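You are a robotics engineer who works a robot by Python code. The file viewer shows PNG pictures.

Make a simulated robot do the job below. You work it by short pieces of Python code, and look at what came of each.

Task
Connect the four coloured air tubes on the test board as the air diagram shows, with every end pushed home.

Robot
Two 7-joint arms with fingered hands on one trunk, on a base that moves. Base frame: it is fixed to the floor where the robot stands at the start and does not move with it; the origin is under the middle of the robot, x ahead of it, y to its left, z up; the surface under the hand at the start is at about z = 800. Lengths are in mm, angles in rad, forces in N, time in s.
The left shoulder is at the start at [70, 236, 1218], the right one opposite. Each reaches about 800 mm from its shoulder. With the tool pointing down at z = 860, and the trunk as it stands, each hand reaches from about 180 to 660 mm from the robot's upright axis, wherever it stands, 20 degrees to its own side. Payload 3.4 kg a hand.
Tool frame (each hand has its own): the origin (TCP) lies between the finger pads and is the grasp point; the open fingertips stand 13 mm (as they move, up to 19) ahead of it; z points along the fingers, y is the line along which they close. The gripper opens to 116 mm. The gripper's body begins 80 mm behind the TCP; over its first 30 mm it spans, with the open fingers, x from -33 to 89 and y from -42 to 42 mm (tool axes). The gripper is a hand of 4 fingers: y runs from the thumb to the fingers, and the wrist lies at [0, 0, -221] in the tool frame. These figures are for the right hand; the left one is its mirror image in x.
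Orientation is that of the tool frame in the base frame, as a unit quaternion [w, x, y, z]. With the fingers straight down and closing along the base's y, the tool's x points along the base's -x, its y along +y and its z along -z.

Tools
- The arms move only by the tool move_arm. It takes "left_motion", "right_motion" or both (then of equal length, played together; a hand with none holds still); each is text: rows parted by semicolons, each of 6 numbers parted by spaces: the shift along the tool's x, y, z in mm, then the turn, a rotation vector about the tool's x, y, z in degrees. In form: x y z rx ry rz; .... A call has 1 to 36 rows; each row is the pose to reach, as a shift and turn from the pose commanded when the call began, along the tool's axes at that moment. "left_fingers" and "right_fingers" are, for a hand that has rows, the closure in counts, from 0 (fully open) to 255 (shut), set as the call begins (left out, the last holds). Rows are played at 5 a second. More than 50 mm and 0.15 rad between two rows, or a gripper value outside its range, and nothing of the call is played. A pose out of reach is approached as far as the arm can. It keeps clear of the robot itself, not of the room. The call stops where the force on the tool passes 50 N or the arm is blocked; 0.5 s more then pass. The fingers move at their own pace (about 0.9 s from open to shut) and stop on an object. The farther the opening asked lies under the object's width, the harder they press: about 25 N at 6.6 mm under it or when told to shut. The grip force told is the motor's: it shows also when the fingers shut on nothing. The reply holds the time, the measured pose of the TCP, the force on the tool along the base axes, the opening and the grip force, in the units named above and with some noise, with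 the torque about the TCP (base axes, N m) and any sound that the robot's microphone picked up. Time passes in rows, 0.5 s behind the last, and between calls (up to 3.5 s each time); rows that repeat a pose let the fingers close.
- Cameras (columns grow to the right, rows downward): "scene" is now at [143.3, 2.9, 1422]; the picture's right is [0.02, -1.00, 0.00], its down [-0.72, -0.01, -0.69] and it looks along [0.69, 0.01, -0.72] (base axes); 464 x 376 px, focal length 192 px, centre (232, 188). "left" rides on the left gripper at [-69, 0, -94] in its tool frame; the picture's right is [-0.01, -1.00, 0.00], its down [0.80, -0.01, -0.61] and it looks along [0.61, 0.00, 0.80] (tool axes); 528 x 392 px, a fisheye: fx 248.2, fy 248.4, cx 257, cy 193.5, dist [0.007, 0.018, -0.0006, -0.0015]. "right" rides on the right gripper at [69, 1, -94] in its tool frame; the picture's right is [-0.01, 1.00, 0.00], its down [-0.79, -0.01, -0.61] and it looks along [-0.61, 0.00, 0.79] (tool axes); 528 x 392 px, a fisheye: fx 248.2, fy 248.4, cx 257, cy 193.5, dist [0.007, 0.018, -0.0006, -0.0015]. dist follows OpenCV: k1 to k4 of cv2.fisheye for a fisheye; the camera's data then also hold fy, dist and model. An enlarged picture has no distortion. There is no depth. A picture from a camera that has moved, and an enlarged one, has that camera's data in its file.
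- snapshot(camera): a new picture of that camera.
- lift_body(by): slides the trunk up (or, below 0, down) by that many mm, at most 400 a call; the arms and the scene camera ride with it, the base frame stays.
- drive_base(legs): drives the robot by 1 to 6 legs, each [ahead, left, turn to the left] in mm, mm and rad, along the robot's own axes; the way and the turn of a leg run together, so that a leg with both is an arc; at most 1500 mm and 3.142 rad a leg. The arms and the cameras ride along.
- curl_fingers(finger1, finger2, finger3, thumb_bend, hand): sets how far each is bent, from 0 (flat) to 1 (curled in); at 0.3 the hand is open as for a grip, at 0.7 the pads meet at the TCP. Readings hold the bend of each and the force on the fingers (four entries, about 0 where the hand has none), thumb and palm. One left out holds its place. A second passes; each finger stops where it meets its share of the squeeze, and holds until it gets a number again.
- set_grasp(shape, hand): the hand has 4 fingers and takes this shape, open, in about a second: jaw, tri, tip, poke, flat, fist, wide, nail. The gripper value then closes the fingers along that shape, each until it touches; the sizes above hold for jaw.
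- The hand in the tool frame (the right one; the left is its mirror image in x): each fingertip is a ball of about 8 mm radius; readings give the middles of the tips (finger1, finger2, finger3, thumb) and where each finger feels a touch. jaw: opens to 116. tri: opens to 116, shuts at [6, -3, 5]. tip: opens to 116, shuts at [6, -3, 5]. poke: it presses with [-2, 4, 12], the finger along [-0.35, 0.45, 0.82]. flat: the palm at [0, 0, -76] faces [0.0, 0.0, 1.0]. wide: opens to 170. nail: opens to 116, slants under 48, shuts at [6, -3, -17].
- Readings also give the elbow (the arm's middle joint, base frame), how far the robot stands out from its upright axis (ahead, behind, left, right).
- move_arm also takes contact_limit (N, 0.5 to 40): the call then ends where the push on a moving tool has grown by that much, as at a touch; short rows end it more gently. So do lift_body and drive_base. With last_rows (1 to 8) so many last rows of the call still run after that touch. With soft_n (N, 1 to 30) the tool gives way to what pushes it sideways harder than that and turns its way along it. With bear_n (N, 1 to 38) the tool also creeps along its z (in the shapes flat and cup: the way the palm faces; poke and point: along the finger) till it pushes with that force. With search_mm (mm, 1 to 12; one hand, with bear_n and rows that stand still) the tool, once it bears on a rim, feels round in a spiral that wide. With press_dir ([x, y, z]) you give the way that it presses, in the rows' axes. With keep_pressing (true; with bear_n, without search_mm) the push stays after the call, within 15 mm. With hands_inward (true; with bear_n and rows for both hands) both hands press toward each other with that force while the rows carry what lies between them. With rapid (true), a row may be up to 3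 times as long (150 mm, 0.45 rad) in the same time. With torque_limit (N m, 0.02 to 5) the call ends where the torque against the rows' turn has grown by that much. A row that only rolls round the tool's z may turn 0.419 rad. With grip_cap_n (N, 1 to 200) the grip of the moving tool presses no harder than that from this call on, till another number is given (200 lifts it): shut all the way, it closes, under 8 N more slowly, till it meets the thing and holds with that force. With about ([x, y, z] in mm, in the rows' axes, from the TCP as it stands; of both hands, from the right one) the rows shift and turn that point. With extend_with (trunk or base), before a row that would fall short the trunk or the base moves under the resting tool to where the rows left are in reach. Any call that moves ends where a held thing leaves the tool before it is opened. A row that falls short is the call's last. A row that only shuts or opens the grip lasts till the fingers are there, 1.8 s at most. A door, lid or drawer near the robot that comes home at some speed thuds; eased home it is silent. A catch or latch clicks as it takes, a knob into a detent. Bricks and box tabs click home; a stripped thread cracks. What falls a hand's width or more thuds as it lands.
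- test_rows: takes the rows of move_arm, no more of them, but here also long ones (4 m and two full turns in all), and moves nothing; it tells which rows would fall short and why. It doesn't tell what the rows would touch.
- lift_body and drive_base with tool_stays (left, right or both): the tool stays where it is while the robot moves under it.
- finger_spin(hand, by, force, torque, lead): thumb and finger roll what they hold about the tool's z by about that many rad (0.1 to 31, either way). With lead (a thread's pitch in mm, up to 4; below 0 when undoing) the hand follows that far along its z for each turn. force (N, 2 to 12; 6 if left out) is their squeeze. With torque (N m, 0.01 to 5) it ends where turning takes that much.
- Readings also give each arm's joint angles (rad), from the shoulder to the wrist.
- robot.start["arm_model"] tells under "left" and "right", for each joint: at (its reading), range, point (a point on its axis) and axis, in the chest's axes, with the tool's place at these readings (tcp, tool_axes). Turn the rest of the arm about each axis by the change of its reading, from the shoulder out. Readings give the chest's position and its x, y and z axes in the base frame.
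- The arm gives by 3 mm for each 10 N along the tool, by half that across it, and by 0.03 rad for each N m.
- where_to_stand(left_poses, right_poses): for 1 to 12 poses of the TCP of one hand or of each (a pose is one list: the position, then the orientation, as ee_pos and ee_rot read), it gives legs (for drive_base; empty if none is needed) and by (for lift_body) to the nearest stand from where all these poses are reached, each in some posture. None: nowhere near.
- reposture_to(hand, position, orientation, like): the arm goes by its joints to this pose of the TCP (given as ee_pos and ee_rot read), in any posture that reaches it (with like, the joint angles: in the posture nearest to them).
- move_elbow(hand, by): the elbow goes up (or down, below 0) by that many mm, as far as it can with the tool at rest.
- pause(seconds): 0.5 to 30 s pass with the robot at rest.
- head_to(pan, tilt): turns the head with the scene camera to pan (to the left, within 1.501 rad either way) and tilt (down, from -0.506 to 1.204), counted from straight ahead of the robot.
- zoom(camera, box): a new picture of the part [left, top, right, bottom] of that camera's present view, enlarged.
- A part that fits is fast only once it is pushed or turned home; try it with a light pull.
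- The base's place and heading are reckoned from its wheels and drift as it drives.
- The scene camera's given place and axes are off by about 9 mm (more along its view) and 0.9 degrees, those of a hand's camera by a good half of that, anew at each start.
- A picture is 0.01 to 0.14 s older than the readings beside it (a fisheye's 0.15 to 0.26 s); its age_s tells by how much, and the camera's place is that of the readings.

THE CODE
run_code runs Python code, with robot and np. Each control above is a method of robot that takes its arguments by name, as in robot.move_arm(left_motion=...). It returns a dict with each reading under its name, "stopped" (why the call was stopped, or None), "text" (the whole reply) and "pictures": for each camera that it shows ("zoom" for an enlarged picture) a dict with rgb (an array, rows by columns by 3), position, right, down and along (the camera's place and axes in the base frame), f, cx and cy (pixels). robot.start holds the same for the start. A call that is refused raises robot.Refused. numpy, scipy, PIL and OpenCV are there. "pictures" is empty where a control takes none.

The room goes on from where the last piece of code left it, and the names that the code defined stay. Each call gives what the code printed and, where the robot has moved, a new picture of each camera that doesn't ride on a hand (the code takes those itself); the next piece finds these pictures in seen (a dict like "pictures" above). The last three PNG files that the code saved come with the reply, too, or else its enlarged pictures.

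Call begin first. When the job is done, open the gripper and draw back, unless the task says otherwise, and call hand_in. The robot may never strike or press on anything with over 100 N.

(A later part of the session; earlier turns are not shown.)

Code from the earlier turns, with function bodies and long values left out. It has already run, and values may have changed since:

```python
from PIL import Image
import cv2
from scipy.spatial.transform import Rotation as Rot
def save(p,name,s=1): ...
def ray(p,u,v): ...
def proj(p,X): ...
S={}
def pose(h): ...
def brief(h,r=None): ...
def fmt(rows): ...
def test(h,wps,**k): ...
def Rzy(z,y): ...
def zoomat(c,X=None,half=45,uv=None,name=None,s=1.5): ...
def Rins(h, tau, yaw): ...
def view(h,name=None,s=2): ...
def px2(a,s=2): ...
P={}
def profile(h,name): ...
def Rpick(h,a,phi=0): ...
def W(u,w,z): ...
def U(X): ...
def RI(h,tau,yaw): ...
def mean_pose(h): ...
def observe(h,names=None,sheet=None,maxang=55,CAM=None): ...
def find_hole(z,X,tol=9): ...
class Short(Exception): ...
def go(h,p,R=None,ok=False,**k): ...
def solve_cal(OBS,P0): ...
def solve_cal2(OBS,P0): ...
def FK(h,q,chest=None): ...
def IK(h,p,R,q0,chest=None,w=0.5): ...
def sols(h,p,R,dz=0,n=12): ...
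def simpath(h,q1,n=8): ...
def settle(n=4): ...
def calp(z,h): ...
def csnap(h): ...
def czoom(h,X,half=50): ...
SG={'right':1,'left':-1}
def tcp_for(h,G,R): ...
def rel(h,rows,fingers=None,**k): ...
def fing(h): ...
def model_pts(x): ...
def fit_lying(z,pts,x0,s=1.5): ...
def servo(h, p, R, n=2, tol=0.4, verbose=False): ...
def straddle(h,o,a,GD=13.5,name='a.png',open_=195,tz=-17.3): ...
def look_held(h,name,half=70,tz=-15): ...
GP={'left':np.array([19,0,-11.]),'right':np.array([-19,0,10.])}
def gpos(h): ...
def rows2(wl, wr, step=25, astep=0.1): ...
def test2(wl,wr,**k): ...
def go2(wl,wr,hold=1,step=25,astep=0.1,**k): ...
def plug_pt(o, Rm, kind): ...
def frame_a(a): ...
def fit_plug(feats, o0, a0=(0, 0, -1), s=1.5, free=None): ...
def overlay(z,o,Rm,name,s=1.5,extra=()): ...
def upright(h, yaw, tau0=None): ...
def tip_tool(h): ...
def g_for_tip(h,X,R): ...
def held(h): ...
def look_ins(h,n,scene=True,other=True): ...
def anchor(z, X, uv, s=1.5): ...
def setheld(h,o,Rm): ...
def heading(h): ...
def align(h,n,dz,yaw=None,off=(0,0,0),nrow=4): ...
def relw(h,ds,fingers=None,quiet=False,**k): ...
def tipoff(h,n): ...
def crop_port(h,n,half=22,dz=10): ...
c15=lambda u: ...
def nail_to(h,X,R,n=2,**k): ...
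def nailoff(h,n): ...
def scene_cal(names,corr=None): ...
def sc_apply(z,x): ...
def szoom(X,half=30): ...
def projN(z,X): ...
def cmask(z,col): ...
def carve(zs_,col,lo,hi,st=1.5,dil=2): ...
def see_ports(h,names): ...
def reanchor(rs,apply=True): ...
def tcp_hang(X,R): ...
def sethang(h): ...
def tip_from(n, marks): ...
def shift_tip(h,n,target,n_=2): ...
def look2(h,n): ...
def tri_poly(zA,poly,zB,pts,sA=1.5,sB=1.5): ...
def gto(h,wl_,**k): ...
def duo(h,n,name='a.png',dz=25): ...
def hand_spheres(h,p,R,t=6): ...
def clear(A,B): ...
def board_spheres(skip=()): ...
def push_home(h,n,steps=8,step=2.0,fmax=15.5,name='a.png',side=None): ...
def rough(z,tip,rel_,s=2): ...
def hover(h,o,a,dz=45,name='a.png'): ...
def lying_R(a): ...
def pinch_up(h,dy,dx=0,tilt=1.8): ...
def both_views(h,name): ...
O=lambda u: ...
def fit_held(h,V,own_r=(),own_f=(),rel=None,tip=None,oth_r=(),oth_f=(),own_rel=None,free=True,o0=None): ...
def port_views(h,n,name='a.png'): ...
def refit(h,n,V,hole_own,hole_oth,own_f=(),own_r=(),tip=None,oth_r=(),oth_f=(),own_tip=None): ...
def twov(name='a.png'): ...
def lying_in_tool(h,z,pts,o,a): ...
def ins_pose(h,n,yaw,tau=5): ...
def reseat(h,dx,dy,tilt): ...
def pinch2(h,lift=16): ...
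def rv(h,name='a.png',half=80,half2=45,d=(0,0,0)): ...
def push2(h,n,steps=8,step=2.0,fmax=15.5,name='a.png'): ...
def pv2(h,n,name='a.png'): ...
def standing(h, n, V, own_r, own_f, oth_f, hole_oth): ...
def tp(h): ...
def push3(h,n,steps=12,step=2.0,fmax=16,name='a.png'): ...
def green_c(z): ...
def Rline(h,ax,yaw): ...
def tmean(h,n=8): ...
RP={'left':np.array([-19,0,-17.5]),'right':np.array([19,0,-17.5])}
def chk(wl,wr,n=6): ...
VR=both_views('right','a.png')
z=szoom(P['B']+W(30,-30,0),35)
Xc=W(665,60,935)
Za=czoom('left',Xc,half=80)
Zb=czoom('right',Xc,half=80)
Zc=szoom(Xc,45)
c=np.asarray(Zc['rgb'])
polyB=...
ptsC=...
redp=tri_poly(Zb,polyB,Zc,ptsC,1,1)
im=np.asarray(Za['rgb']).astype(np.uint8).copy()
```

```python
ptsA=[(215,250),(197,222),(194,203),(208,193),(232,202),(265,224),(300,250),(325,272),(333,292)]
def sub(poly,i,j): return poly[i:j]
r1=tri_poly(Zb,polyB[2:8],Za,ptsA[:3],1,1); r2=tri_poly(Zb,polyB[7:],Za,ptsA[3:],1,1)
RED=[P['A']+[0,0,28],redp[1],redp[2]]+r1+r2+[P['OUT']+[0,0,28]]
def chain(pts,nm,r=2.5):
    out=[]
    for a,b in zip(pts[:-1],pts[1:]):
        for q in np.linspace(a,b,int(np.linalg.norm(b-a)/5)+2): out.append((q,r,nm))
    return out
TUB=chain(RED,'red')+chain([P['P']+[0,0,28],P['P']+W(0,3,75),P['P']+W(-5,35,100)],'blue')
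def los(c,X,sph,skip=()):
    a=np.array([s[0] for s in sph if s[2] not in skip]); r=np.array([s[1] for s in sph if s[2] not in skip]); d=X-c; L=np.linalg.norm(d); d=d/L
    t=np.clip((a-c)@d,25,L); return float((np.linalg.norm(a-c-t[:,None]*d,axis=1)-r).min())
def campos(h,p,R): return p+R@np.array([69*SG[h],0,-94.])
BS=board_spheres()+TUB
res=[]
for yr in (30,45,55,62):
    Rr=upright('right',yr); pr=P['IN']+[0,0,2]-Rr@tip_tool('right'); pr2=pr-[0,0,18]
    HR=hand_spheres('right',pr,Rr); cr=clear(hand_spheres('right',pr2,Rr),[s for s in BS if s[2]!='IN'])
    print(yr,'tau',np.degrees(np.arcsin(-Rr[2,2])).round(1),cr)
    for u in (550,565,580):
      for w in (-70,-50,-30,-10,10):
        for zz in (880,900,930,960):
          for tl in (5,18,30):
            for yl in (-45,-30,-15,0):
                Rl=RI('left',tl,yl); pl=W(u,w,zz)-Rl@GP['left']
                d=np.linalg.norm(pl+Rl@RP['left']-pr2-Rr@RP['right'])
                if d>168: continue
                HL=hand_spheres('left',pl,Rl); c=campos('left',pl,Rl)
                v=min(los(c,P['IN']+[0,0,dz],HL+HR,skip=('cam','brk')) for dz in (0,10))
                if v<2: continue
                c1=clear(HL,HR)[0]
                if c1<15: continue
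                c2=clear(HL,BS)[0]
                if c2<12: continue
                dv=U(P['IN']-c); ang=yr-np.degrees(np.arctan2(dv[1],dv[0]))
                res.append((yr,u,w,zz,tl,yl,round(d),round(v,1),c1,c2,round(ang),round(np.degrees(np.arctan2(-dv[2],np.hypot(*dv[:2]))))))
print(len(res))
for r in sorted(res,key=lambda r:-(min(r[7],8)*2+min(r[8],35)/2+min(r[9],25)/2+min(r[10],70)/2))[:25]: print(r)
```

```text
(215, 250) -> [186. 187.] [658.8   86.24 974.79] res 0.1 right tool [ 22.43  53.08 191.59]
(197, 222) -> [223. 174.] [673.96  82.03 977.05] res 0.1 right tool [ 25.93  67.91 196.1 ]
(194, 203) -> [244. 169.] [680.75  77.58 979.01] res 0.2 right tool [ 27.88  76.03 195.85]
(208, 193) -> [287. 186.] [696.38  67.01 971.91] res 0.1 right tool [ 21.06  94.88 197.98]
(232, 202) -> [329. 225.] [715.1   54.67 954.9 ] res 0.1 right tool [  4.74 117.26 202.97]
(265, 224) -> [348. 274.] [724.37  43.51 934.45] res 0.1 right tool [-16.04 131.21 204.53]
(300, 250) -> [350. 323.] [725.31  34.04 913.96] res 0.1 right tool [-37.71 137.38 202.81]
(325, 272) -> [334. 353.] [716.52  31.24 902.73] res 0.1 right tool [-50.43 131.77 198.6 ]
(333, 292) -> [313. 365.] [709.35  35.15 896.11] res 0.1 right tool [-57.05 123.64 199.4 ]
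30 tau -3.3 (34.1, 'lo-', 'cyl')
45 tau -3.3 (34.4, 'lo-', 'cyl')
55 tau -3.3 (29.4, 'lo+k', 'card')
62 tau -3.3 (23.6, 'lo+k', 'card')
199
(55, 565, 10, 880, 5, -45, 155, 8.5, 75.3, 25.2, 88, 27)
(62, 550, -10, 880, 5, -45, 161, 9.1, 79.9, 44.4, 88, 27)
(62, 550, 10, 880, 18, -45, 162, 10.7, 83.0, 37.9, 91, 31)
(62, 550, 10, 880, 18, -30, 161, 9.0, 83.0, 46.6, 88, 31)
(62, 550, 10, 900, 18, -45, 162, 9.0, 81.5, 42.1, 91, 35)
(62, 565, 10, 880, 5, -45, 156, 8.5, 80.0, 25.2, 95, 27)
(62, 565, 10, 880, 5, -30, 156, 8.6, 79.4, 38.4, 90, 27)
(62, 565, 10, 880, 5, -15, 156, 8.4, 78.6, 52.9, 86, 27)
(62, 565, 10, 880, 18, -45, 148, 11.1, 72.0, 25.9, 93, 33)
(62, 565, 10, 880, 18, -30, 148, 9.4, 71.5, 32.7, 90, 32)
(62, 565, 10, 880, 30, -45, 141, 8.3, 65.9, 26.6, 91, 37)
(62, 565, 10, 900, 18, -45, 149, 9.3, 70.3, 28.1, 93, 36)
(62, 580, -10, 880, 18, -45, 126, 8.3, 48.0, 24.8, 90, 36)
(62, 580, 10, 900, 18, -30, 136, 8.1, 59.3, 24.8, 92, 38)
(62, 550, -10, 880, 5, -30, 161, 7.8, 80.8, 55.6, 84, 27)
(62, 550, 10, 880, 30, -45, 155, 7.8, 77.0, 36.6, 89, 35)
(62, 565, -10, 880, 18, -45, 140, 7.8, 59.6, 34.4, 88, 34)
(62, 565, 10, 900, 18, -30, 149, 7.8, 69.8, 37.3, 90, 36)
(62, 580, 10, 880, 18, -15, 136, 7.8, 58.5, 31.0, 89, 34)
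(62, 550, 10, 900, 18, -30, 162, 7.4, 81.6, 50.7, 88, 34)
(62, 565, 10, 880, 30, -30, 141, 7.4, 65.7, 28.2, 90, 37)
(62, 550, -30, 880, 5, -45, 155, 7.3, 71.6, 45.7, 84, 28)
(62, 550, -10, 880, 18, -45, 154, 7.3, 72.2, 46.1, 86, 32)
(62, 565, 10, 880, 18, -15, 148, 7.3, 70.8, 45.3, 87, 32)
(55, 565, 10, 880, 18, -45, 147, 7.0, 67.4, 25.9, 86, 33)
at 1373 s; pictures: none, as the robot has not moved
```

```python
Rr=upright('right',55); gI=g_for_tip('right',P['IN']+[0,0,45],Rr)
wl=[(W(500,40,985),RI('left',15,-48)),(W(565,0,925),RI('left',15,-38))]
wr=[(W(590,-95,985),RI('right',6,55)),(gI,Rr)]
def chk(wl,wr,n=6):
    cur={h:(gpos(h),pose(h)[1]) for h in GP}; BS=board_spheres()+TUB
    for a,b in zip(wl,wr):
        nx={'left':a,'right':b}
        for t in np.linspace(0,1,n)[1:]:
            q={}
            for h in GP:
                X=cur[h][0]*(1-t)+nx[h][0]*t; R=cur[h][1]@Rot.from_rotvec(Rot.from_matrix(cur[h][1].T@nx[h][1]).as_rotvec()*t).as_matrix()
                q[h]=(X-R@GP[h],R)
            d=np.linalg.norm((q['left'][0]+q['left'][1]@RP['left'])-(q['right'][0]+q['right'][1]@RP['right']))
            HL=hand_spheres('left',*q['left']); HR=hand_spheres('right',*q['right'])
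            print('  rear dist %.0f'%d,clear(HL,HR),clear(HL,BS),clear(HR,BS))
        cur=nx; print()
chk(wl,wr,4); print(U(gI))
test2(wl+[(W(565,0,885),RI('left',15,-38))],wr+[(gI-[0,0,65],Rr)],step=15,astep=0.06)
```

```text
rear dist 138 (77.7, 'up-k', 'up-k') (96.3, 'lo+k', 'blue') (174.1, 'lo+n', 'valve')
  rear dist 142 (81.8, 'up-', 'up-k') (99.7, 'lo+k', 'blue') (166.6, 'lo+n', 'valve')
  rear dist 151 (86.1, 'up-', 'up-k') (103.4, 'lo+k', 'red') (159.8, 'lo+k', 'IN')

  rear dist 145 (72.8, 'up-n', 'up-k') (78.1, 'lo+k', 'red') (127.0, 'lo+', 'IN')
  rear dist 143 (64.6, 'up-n', 'up-k') (56.3, 'lo+k', 'red') (95.7, 'lo+k', 'card')
  rear dist 145 (63.1, 'up+n', 'up-k') (38.7, 'lo+k', 'red') (55.2, 'lo+k', 'card')

[705.13 -68.71 942.84]
21 rows
every row is in reach
at 1373 s; pictures: scene
```

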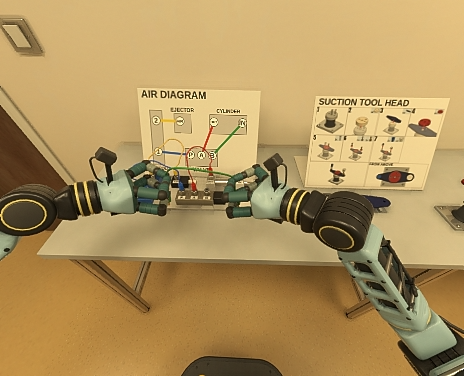

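```python
go2(wl,wr,step=15,astep=0.06)
settle(3); tmean('right',3); tmean('left',3)
VR=both_views('right','a.png')
Image.fromarray(np.hstack([csnap('left')['rgb'],csnap('right')['rgb']]).astype(np.uint8)).resize((1584,588),Image.BICUBIC).save('b.png')
rs=see_ports('left',['IN','B'])+see_ports('right',['IN','B']); 
if len(rs)>=2: reanchor(rs,apply=False)
```

```text
left G [563.72  -0.6  925.69] q [0.274, 0.616, -0.513, 2.22, 0.51, -0.74, 1.805] F [-0.9, -0.2, -0.6] ff [0.1, 3.8, 4.4, 0.1] elb [207.9 312.9 880.7]
right G [704.74 -72.39 942.36] q [0.623, 0.192, -0.445, 1.354, 1.667, -0.59, 0.37] F [0.3, 0.5, -0.7] ff [0.0, 15.3, 12.9, 0.0] elb [ 304.17 -345.14  890.6 ]
right touch [[-22.0, 3.1, -12.4], [-21.4, -2.9, -11.6]] tips [[-19.3, 7.5, -18.2], [-19.1, -7.5, -17.3]] [0.1, 15.3, 12.9, 0.0]
left touch [[19.2, 3.1, -14.3], [19.0, -2.7, -14.0]] tips [[19.1, 8.0, -17.2], [19.3, -7.2, -16.0]] [0.0, 3.7, 4.2, 0.2]
['IN', 'IN'] shift [-0.21 -1.04  0.44] deg 1.1835325720883174e-07 res [0.5 0.4]
at 1382 s; pictures: scene, a.png, b.png
```

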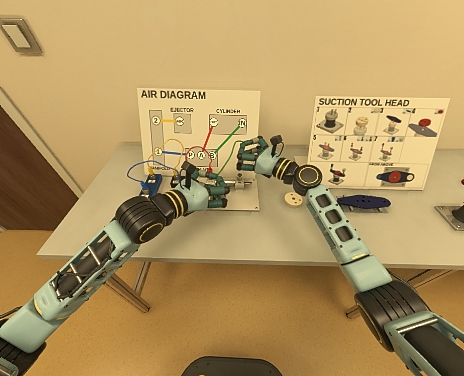

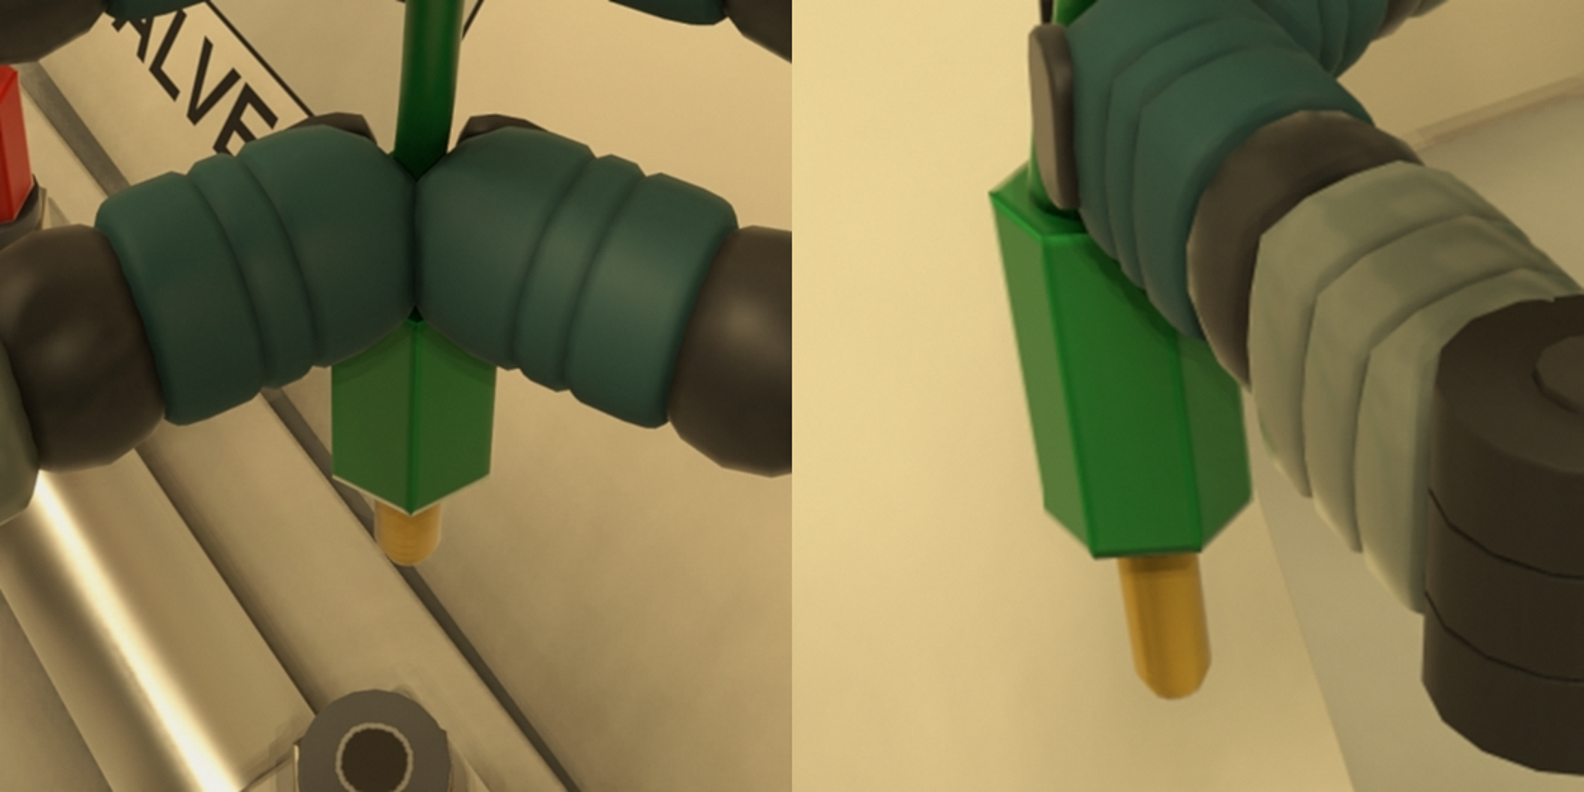

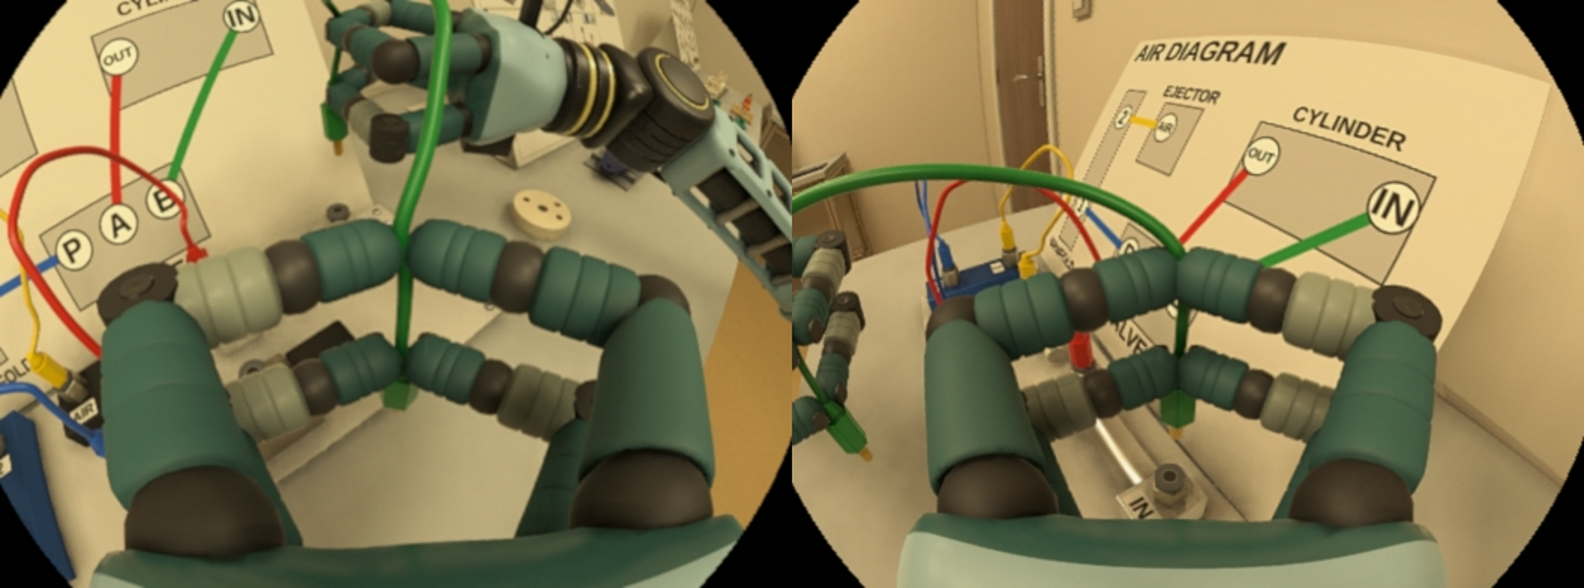

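```python
reanchor(rs,apply=True)
fit_held('right',VR,own_r=[(415,322)],own_f=[(333,475),(412,515),(490,473)],tip=(1173,675),oth_r=[(989,193),(1043,235)],oth_f=[(1044,508),(1094,557),(1201,551),(1252,497)])
print(tipoff('right','IN'))
tmean('left',4)
a=czoom('left',gpos('left')-[0,0,10],half=55); save(a,'a.png',1.5); save(szoom(gpos('left')-[0,0,10],16),'b.png',1.5)
```

```text
['IN', 'IN'] shift [-0.21 -1.04  0.44] deg 1.1835325720883174e-07 res [0.5 0.4]
fit res [1.2 0.8 0.8 0.6 1.6 0.7 0.7 0.5 0.8 0.3 3.2] view off [0.97 0.01 0.26] tip [708.66 -70.2  900.37] axis [ 0.01 -0.05 -1.  ] tilt 2.8
in tool [-46.95   0.19 -14.68] [-1.   -0.01 -0.09]
cone in tool [-19.37   0.56 -12.13]
[-0.41 -4.52 44.09]
left touch [[19.3, 3.0, -13.6], [19.2, -3.2, -13.9]] tips [[19.1, 8.0, -17.2], [19.3, -7.2, -16.0]] [0.0, 3.6, 4.3, 0.1]
at 1384 s; pictures: scene, a.png, b.png
```

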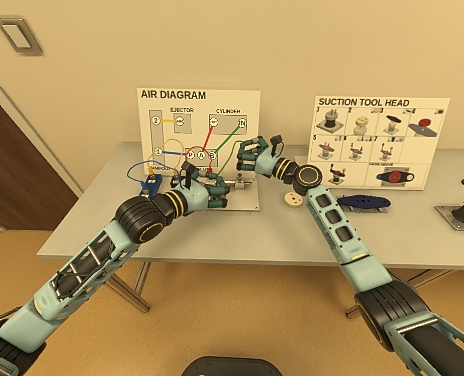

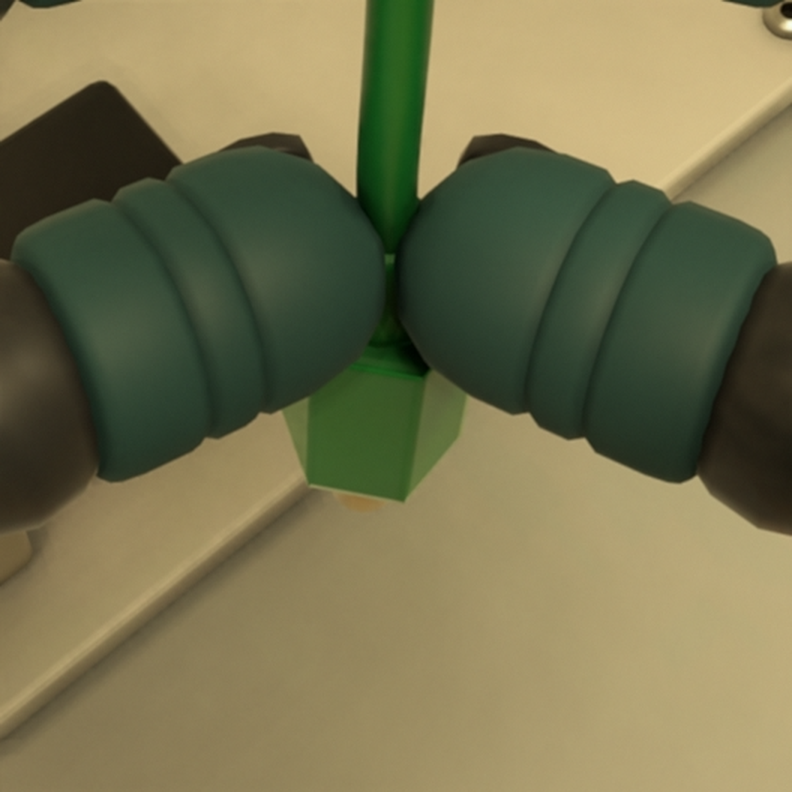

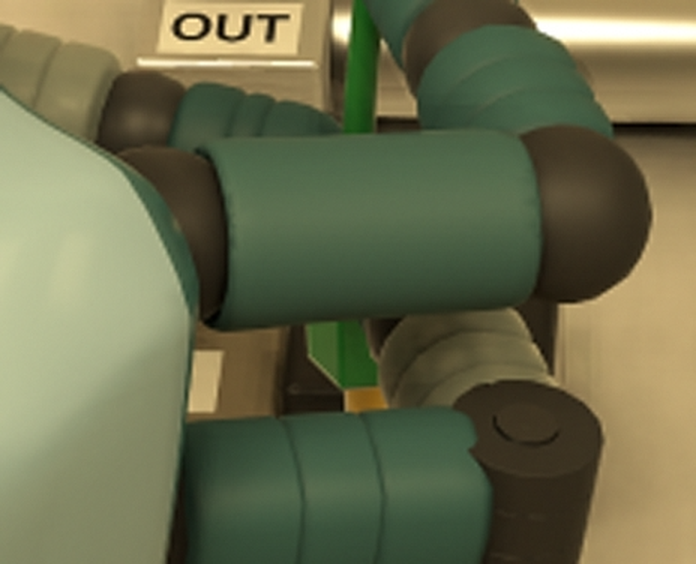

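```python
Rr=upright('right',55); gI=g_for_tip('right',P['IN']+[0,0,11],Rr)
wl=[(W(565,0,895),RI('left',15,-38))]; wr=[(gI,Rr)]
chk(wl,wr,3)
go2(wl,wr,step=6,astep=0.03,contact_limit=4)
servo('right',gI-Rr@GP['right'],Rr,n=2,tol=0.6)
print(tipoff('right','IN')); tmean('right',2); tmean('left',2)
V=port_views('right','IN')
```

```text
rear dist 147 (65.1, 'up+n', 'up-k') (38.0, 'lo+k', 'red') (46.8, 'lo+k', 'card')
  rear dist 147 (65.0, 'up+n', 'up-k') (37.7, 'lo+k', 'red') (39.0, 'lo+k', 'card')

left G [565.22   0.17 895.11] q [0.218, 0.618, -0.536, 2.175, 0.471, -0.651, 1.778] F [-0.6, -0.9, -0.1] ff [0.0, 3.8, 4.1, 0.0] elb [197.28 311.3  878.2 ]
right G [704.88 -66.56 910.65] q [0.572, 0.113, -0.377, 1.257, 1.772, -0.632, 0.168] F [0.7, 1.0, -0.6] ff [0.0, 15.2, 12.9, 0.1] elb [ 293.01 -322.84  879.1 ]
[ 2.54 -0.36 11.96]
right touch [[-22.3, 2.8, -11.7], [-21.8, -3.0, -12.0]] tips [[-19.3, 7.5, -18.2], [-19.1, -7.5, -17.3]] [0.0, 15.3, 13.0, 0.0]
left touch [[19.3, 3.1, -14.5], [19.4, -3.1, -13.9]] tips [[19.1, 8.0, -17.2], [19.3, -7.2, -16.0]] [0.1, 3.5, 4.0, 0.0]
at 1394 s; pictures: scene, a.png
```

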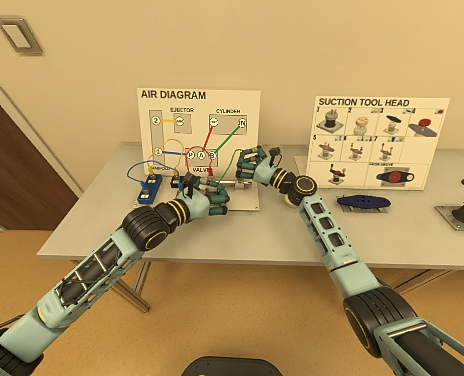

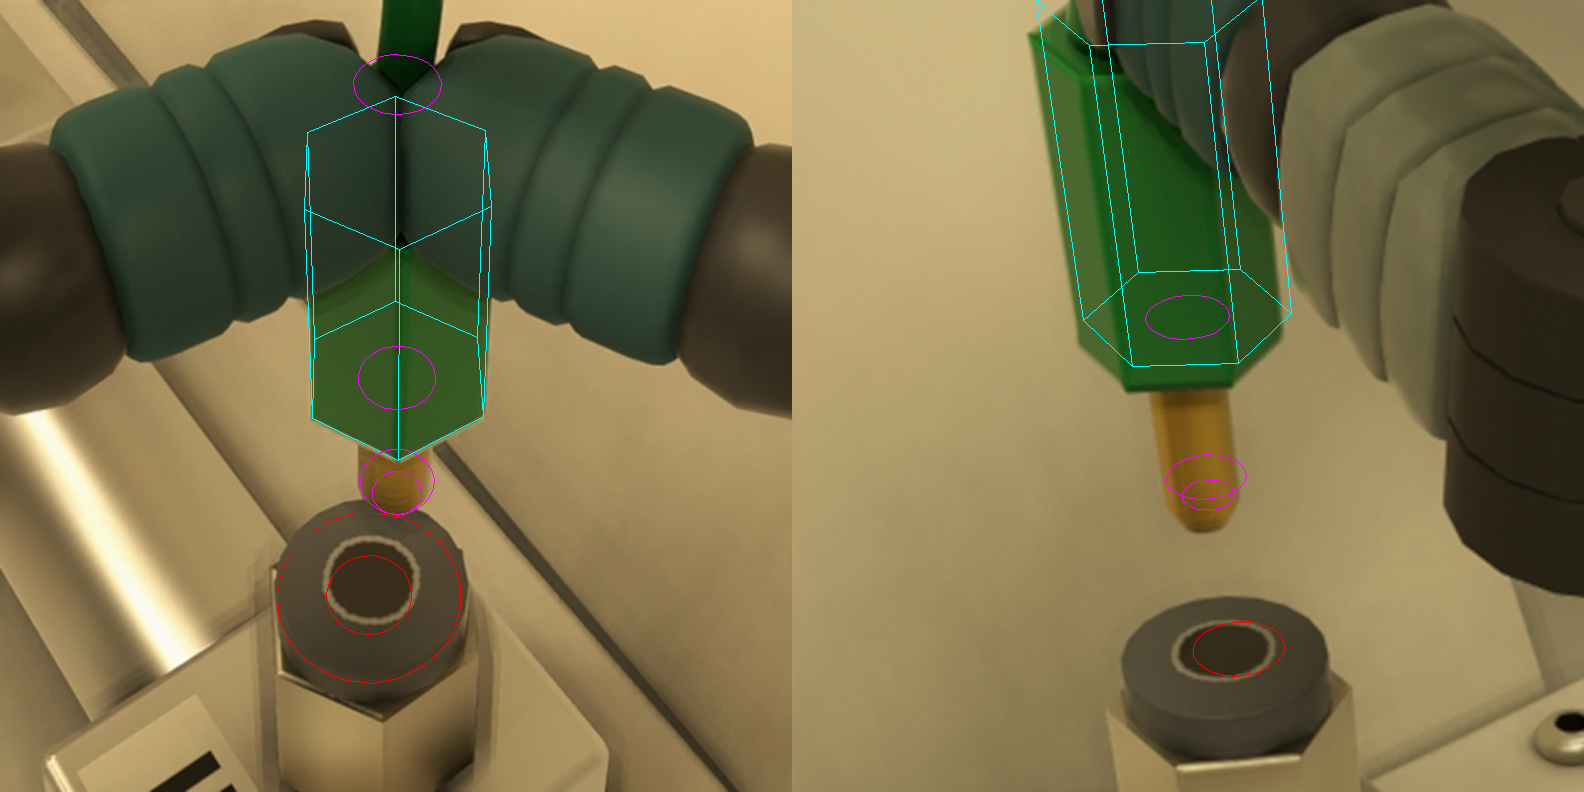

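```python
refit('right','IN',V,(371,580),(1224,651),own_f=[(311,418),(398,463),(485,416)],own_r=[(401,249)],tip=(1201,517),oth_r=[(1028,34),(1083,78)],oth_f=[(1079,342),(1127,391),(1232,387),(1283,336)])
```

```text
anchor shift [-0.49 -0.76 -0.58]
anchor shift [-0.26 -1.12  0.09]
fit res [3.3 1.1 1.8 1.7 1.8 1.7 2.5 0.6 0.2 0.3 0.6] view off [0. 0. 0.] tip [711.18 -66.37 866.76] axis [ 0.01 -0.   -1.  ] tilt 0.4
tip-port [ 2.11 -0.69 10.48] before [ 2.54 -0.39 11.99]
in tool [-48.41  -0.07 -15.24] [-1.   -0.01 -0.1 ]
at 1394 s; pictures: b.png
```

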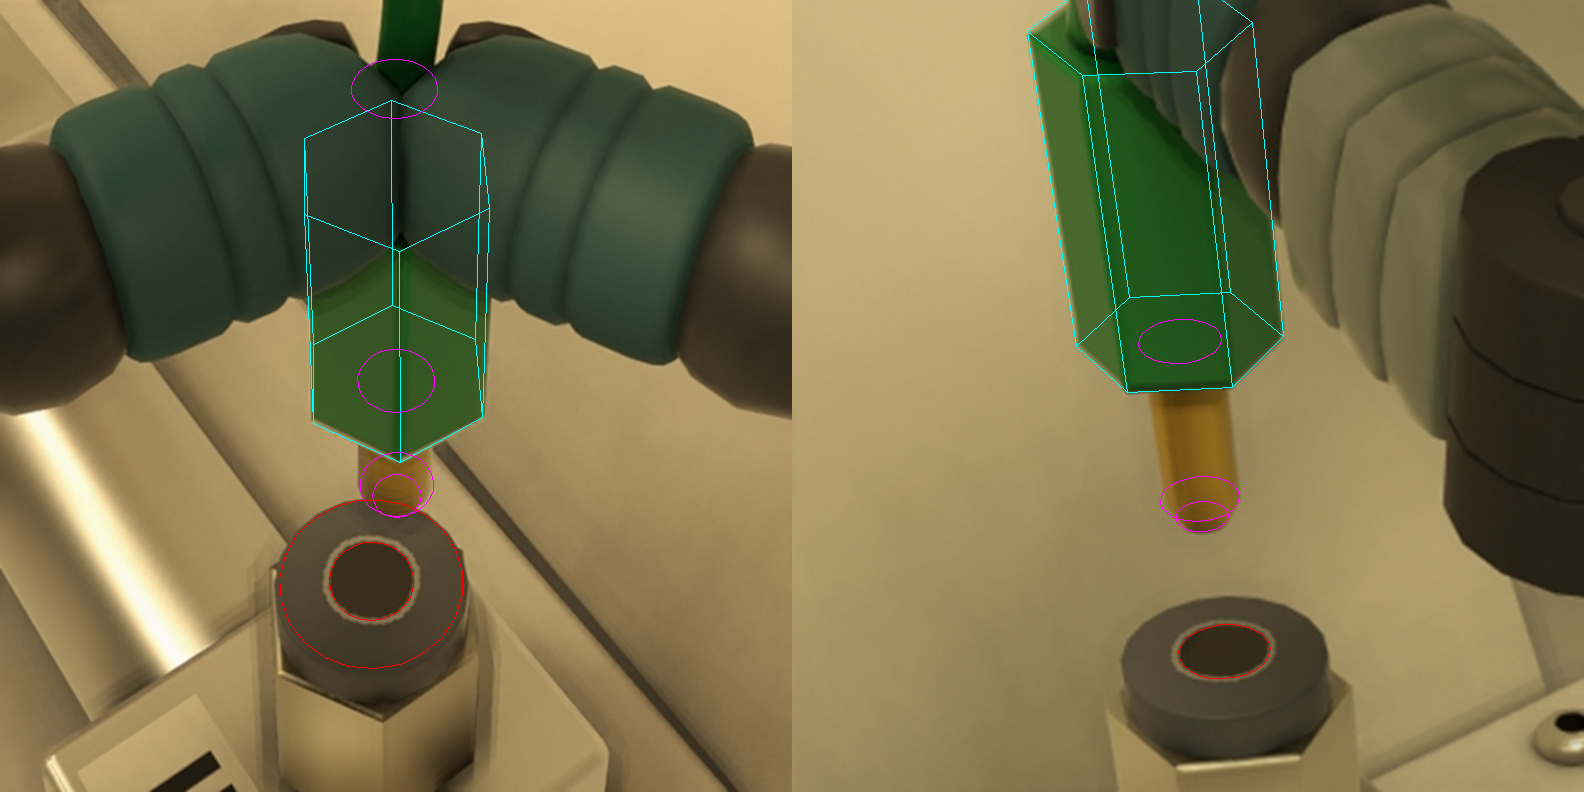

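```python
t=tipoff('right','IN'); lat=W(-t[0],-t[1],0)
r=relw('right',[lat*0.5+[0,0,-1],lat+[0,0,-2.5],lat+[0,0,-4.5],lat+[0,0,-6.5],lat+[0,0,-7.3],lat+[0,0,-7.3]],contact_limit=3)
settle(3); print(tipoff('right','IN'),S['right_Fm'])
V=port_views('right','IN')
```

```text
[-1.44  1.    1.64] [ 0.06 -0.04 -0.1 ]
at 1397 s; pictures: scene, a.png
```

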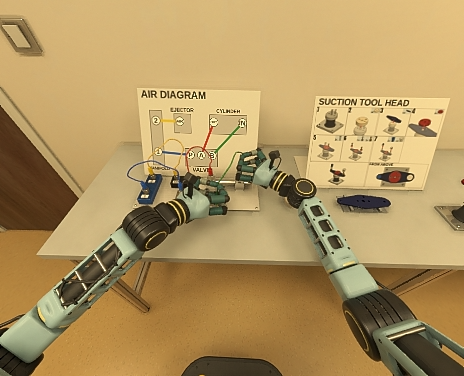

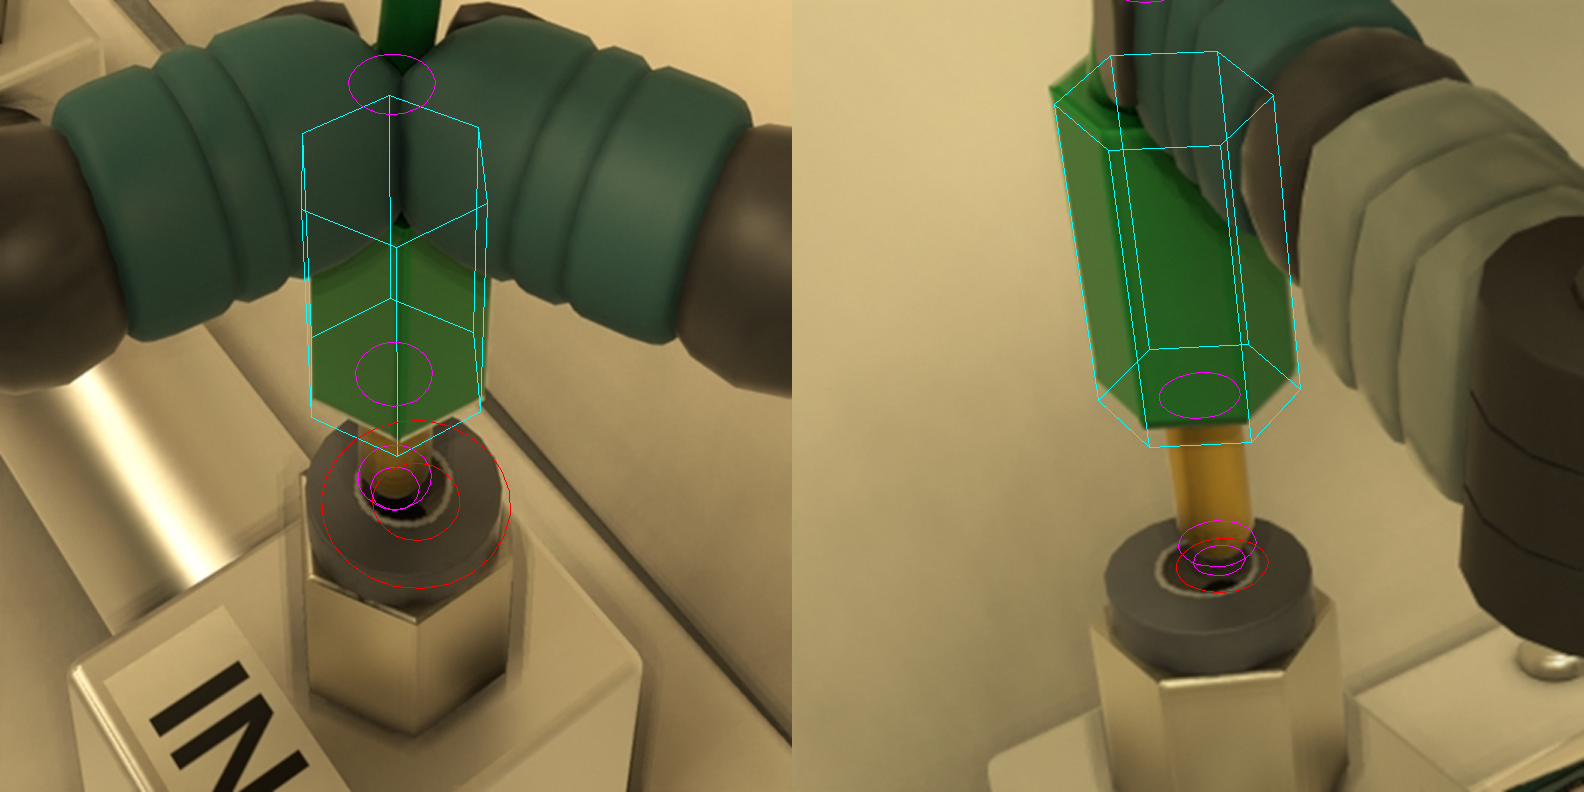

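```python
refit('right','IN',V,(404,484),(1207,569),own_f=[(310,399),(399,441),(485,398)],own_r=[(402,228)],tip=(1215,545),oth_r=[(1048,88),(1102,132)],oth_f=[(1096,380),(1142,428),(1246,425),(1297,372)])
```

```text
anchor shift [ 0.51 -1.3  -0.72]
anchor shift [-0.21 -1.18  0.19]
fit res [2.3 0.5 0.9 1.1 2.  1.  1.6 0.9 0.1 1.  0.8] view off [0. 0. 0.] tip [708.04 -66.19 858.85] axis [-0. -0. -1.] tilt 0.2
tip-port [-1.03 -0.51  2.57] before [-1.44  1.    1.64]
in tool [-47.41   1.22 -16.09] [-0.99 -0.01 -0.1 ]
at 1397 s; pictures: b.png
```

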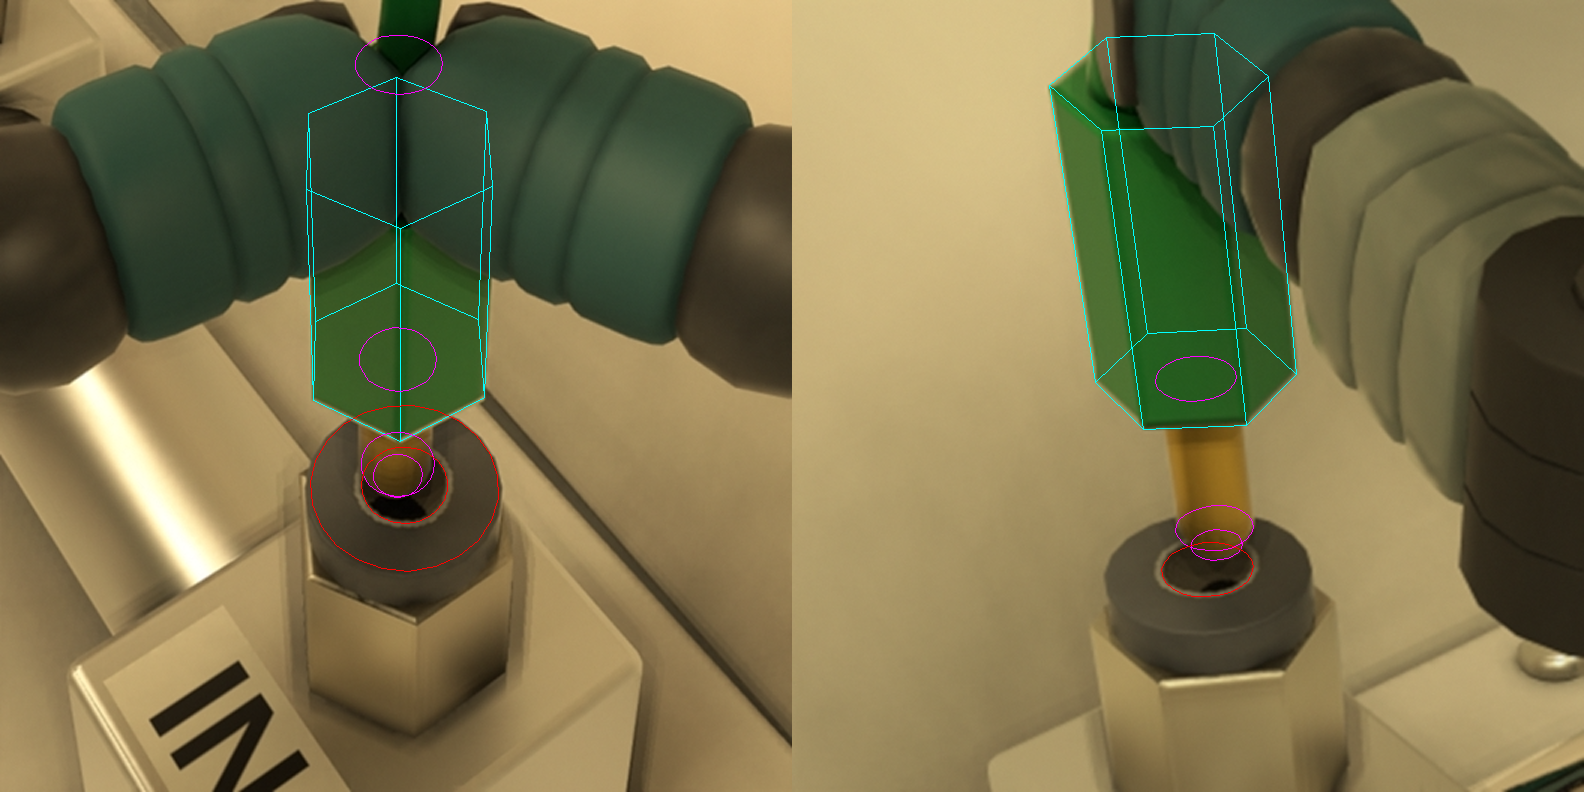

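```python
lat=W(1.0,0.55,0)
r=relw('right',[lat*0.7+[0,0,-0.7]]+[lat+[0,0,-d] for d in (1.5,2.5,3.5,4.5,5.5,6.5,6.5)],contact_limit=3)
settle(3); print(r['stopped'],tipoff('right','IN'),S['right_Fm']); tmean('right',2)
V=port_views('right','IN')
```

```text
None [-2.19 -1.24 -2.65] [0.68 0.17 1.87]
right touch [[-21.6, 3.0, -11.4], [-21.8, -3.2, -11.4]] tips [[-19.3, 7.5, -18.2], [-19.1, -7.5, -17.3]] [0.1, 17.5, 14.1, 0.0]
at 1402 s; pictures: scene, a.png
```

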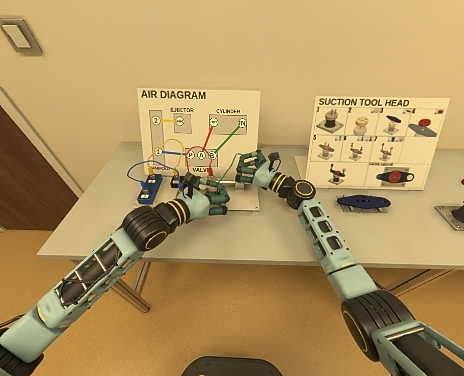

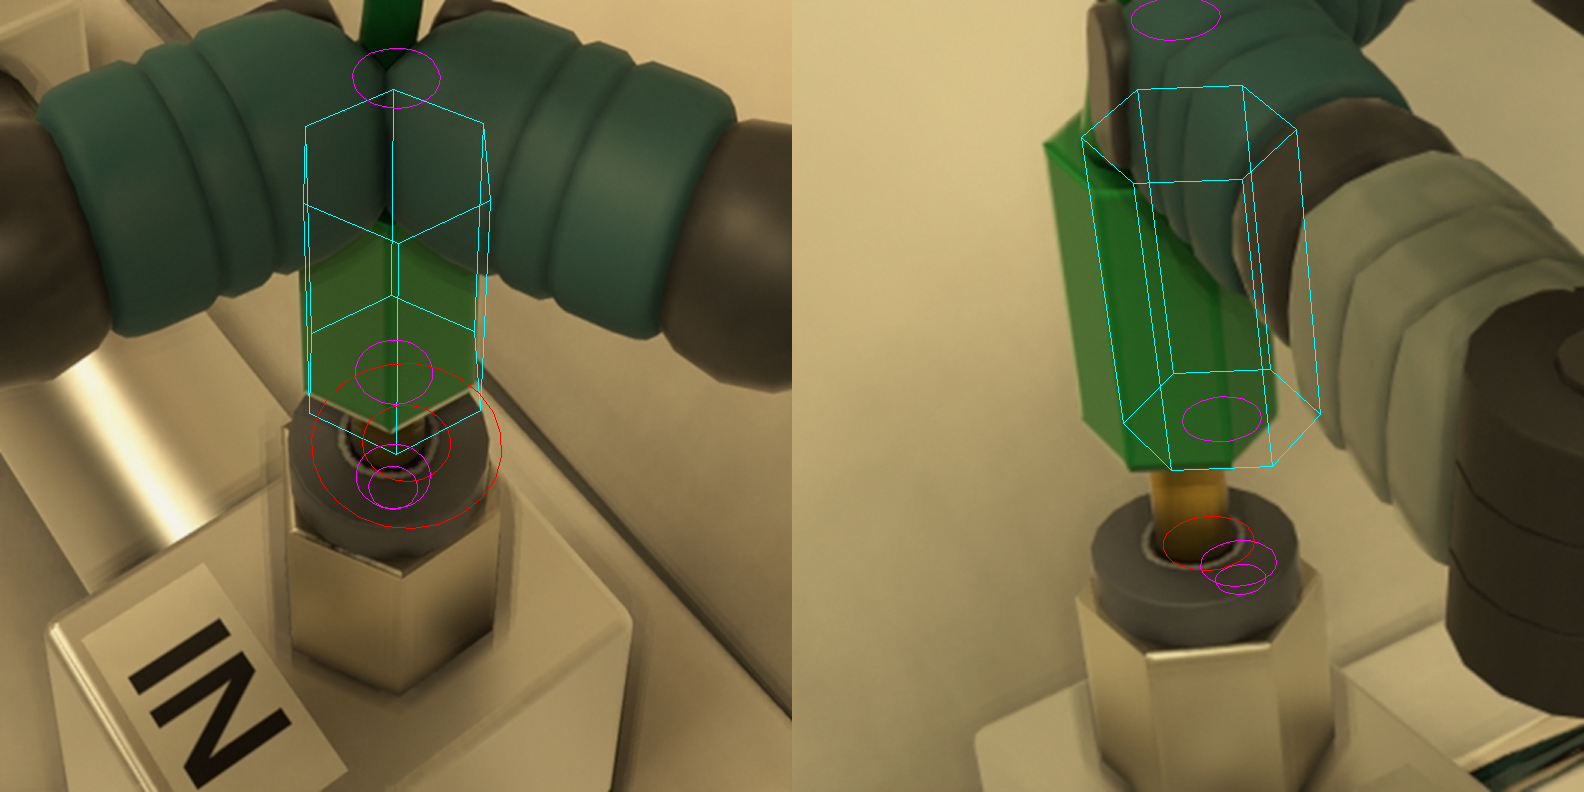

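```python
refit('right','IN',V,(389,434),(1193,541),own_f=[(302,392),(391,432),(476,390)],own_r=[(386,222)],oth_r=[(1043,144),(1093,193)],oth_f=[(1082,420),(1129,469),(1232,466),(1278,413)])
```

```text
anchor shift [ 1.12 -0.97 -0.35]
anchor shift [-0.45 -1.12 -0.18]
fit res [3.3 0.7 2.3 1.1 1.7 1.7 1.  1.3 1.  1.7] view off [0. 0. 0.] tip [709.29 -66.13 852.87] axis [ 0.03 -0.01 -1.  ] tilt 1.8
tip-port [ 0.22 -0.45 -3.41] before [-2.19 -1.24 -2.69]
in tool [-48.33   2.32 -14.29] [-1.    0.01 -0.09]
at 1402 s; pictures: b.png
```

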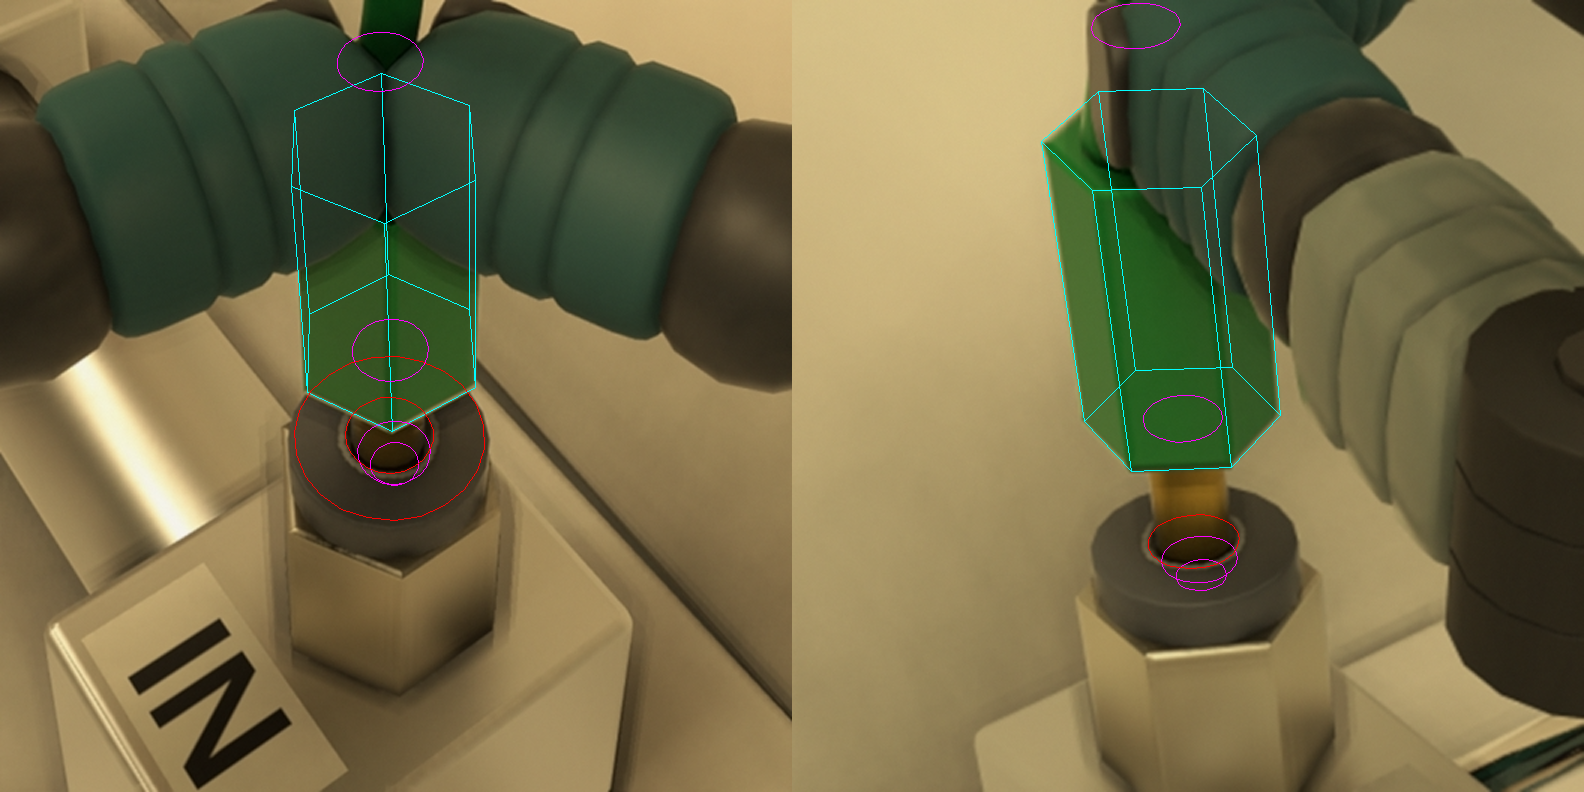

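```python
lat=W(1.2,0.3,0)
relw('right',[lat*0.5,lat,lat])
sn=push3('right','IN'); print('snap',sn)
```

```text
[ 3.66  1.3  -5.72] [0.92 1.33 3.2 ] [16.2, 14.7] [[-21.5, 3.4, -12.1], [-22.5, -3.0, -11.8]]
[ 2.98  1.02 -8.1 ] [-0.02 -0.1   2.4 ] [16.3, 14.5] [[-22.3, 2.7, -11.9], [-21.5, -2.9, -11.3]]
[ 1.18  2.58 -9.22] [ 0.59 -0.54  3.7 ] [16.7, 14.0] [[-21.8, 2.7, -11.3], [-22.2, -2.7, -12.3]]
[ 3.11  1.45 -9.42] [ 0.06 -0.63  6.7 ] [17.2, 14.8] [[-22.3, 3.1, -12.4], [-21.8, -2.7, -12.2]]
[  2.94   0.62 -10.42] [-0.61 -0.89 10.8 ] [17.8, 15.5] [[-22.0, 2.7, -11.3], [-22.7, -3.4, -12.3]]
[  2.83   0.9  -10.82] [-0.69 -1.69 12.1 ] [18.6, 15.5] [[-21.5, 3.5, -12.1], [-22.2, -2.6, -12.8]]
  >> heard: snap
[  3.95   1.06 -14.01] [-1.18 -1.58  8.2 ] [15.4, 17.0] [[-21.5, 3.5, -11.7], [-21.9, -3.0, -13.0]]
[  4.11   0.18 -16.4 ] [-2.11 -2.09 10.8 ] [15.9, 17.4] [[-22.0, 2.8, -11.7], [-21.9, -3.1, -13.7]]
[  3.72   0.07 -16.6 ] [-1.08 -1.6  15.5 ] [17.1, 17.9] [[-22.1, 2.7, -12.2], [-21.7, -2.8, -12.6]]
[  2.14   0.32 -15.52] [-0.81 -1.77 20.3 ] [18.5, 19.2] [[-21.3, 3.9, -12.1], [-21.4, -3.3, -12.1]]
snap True
at 1410 s; pictures: scene, a.png
```

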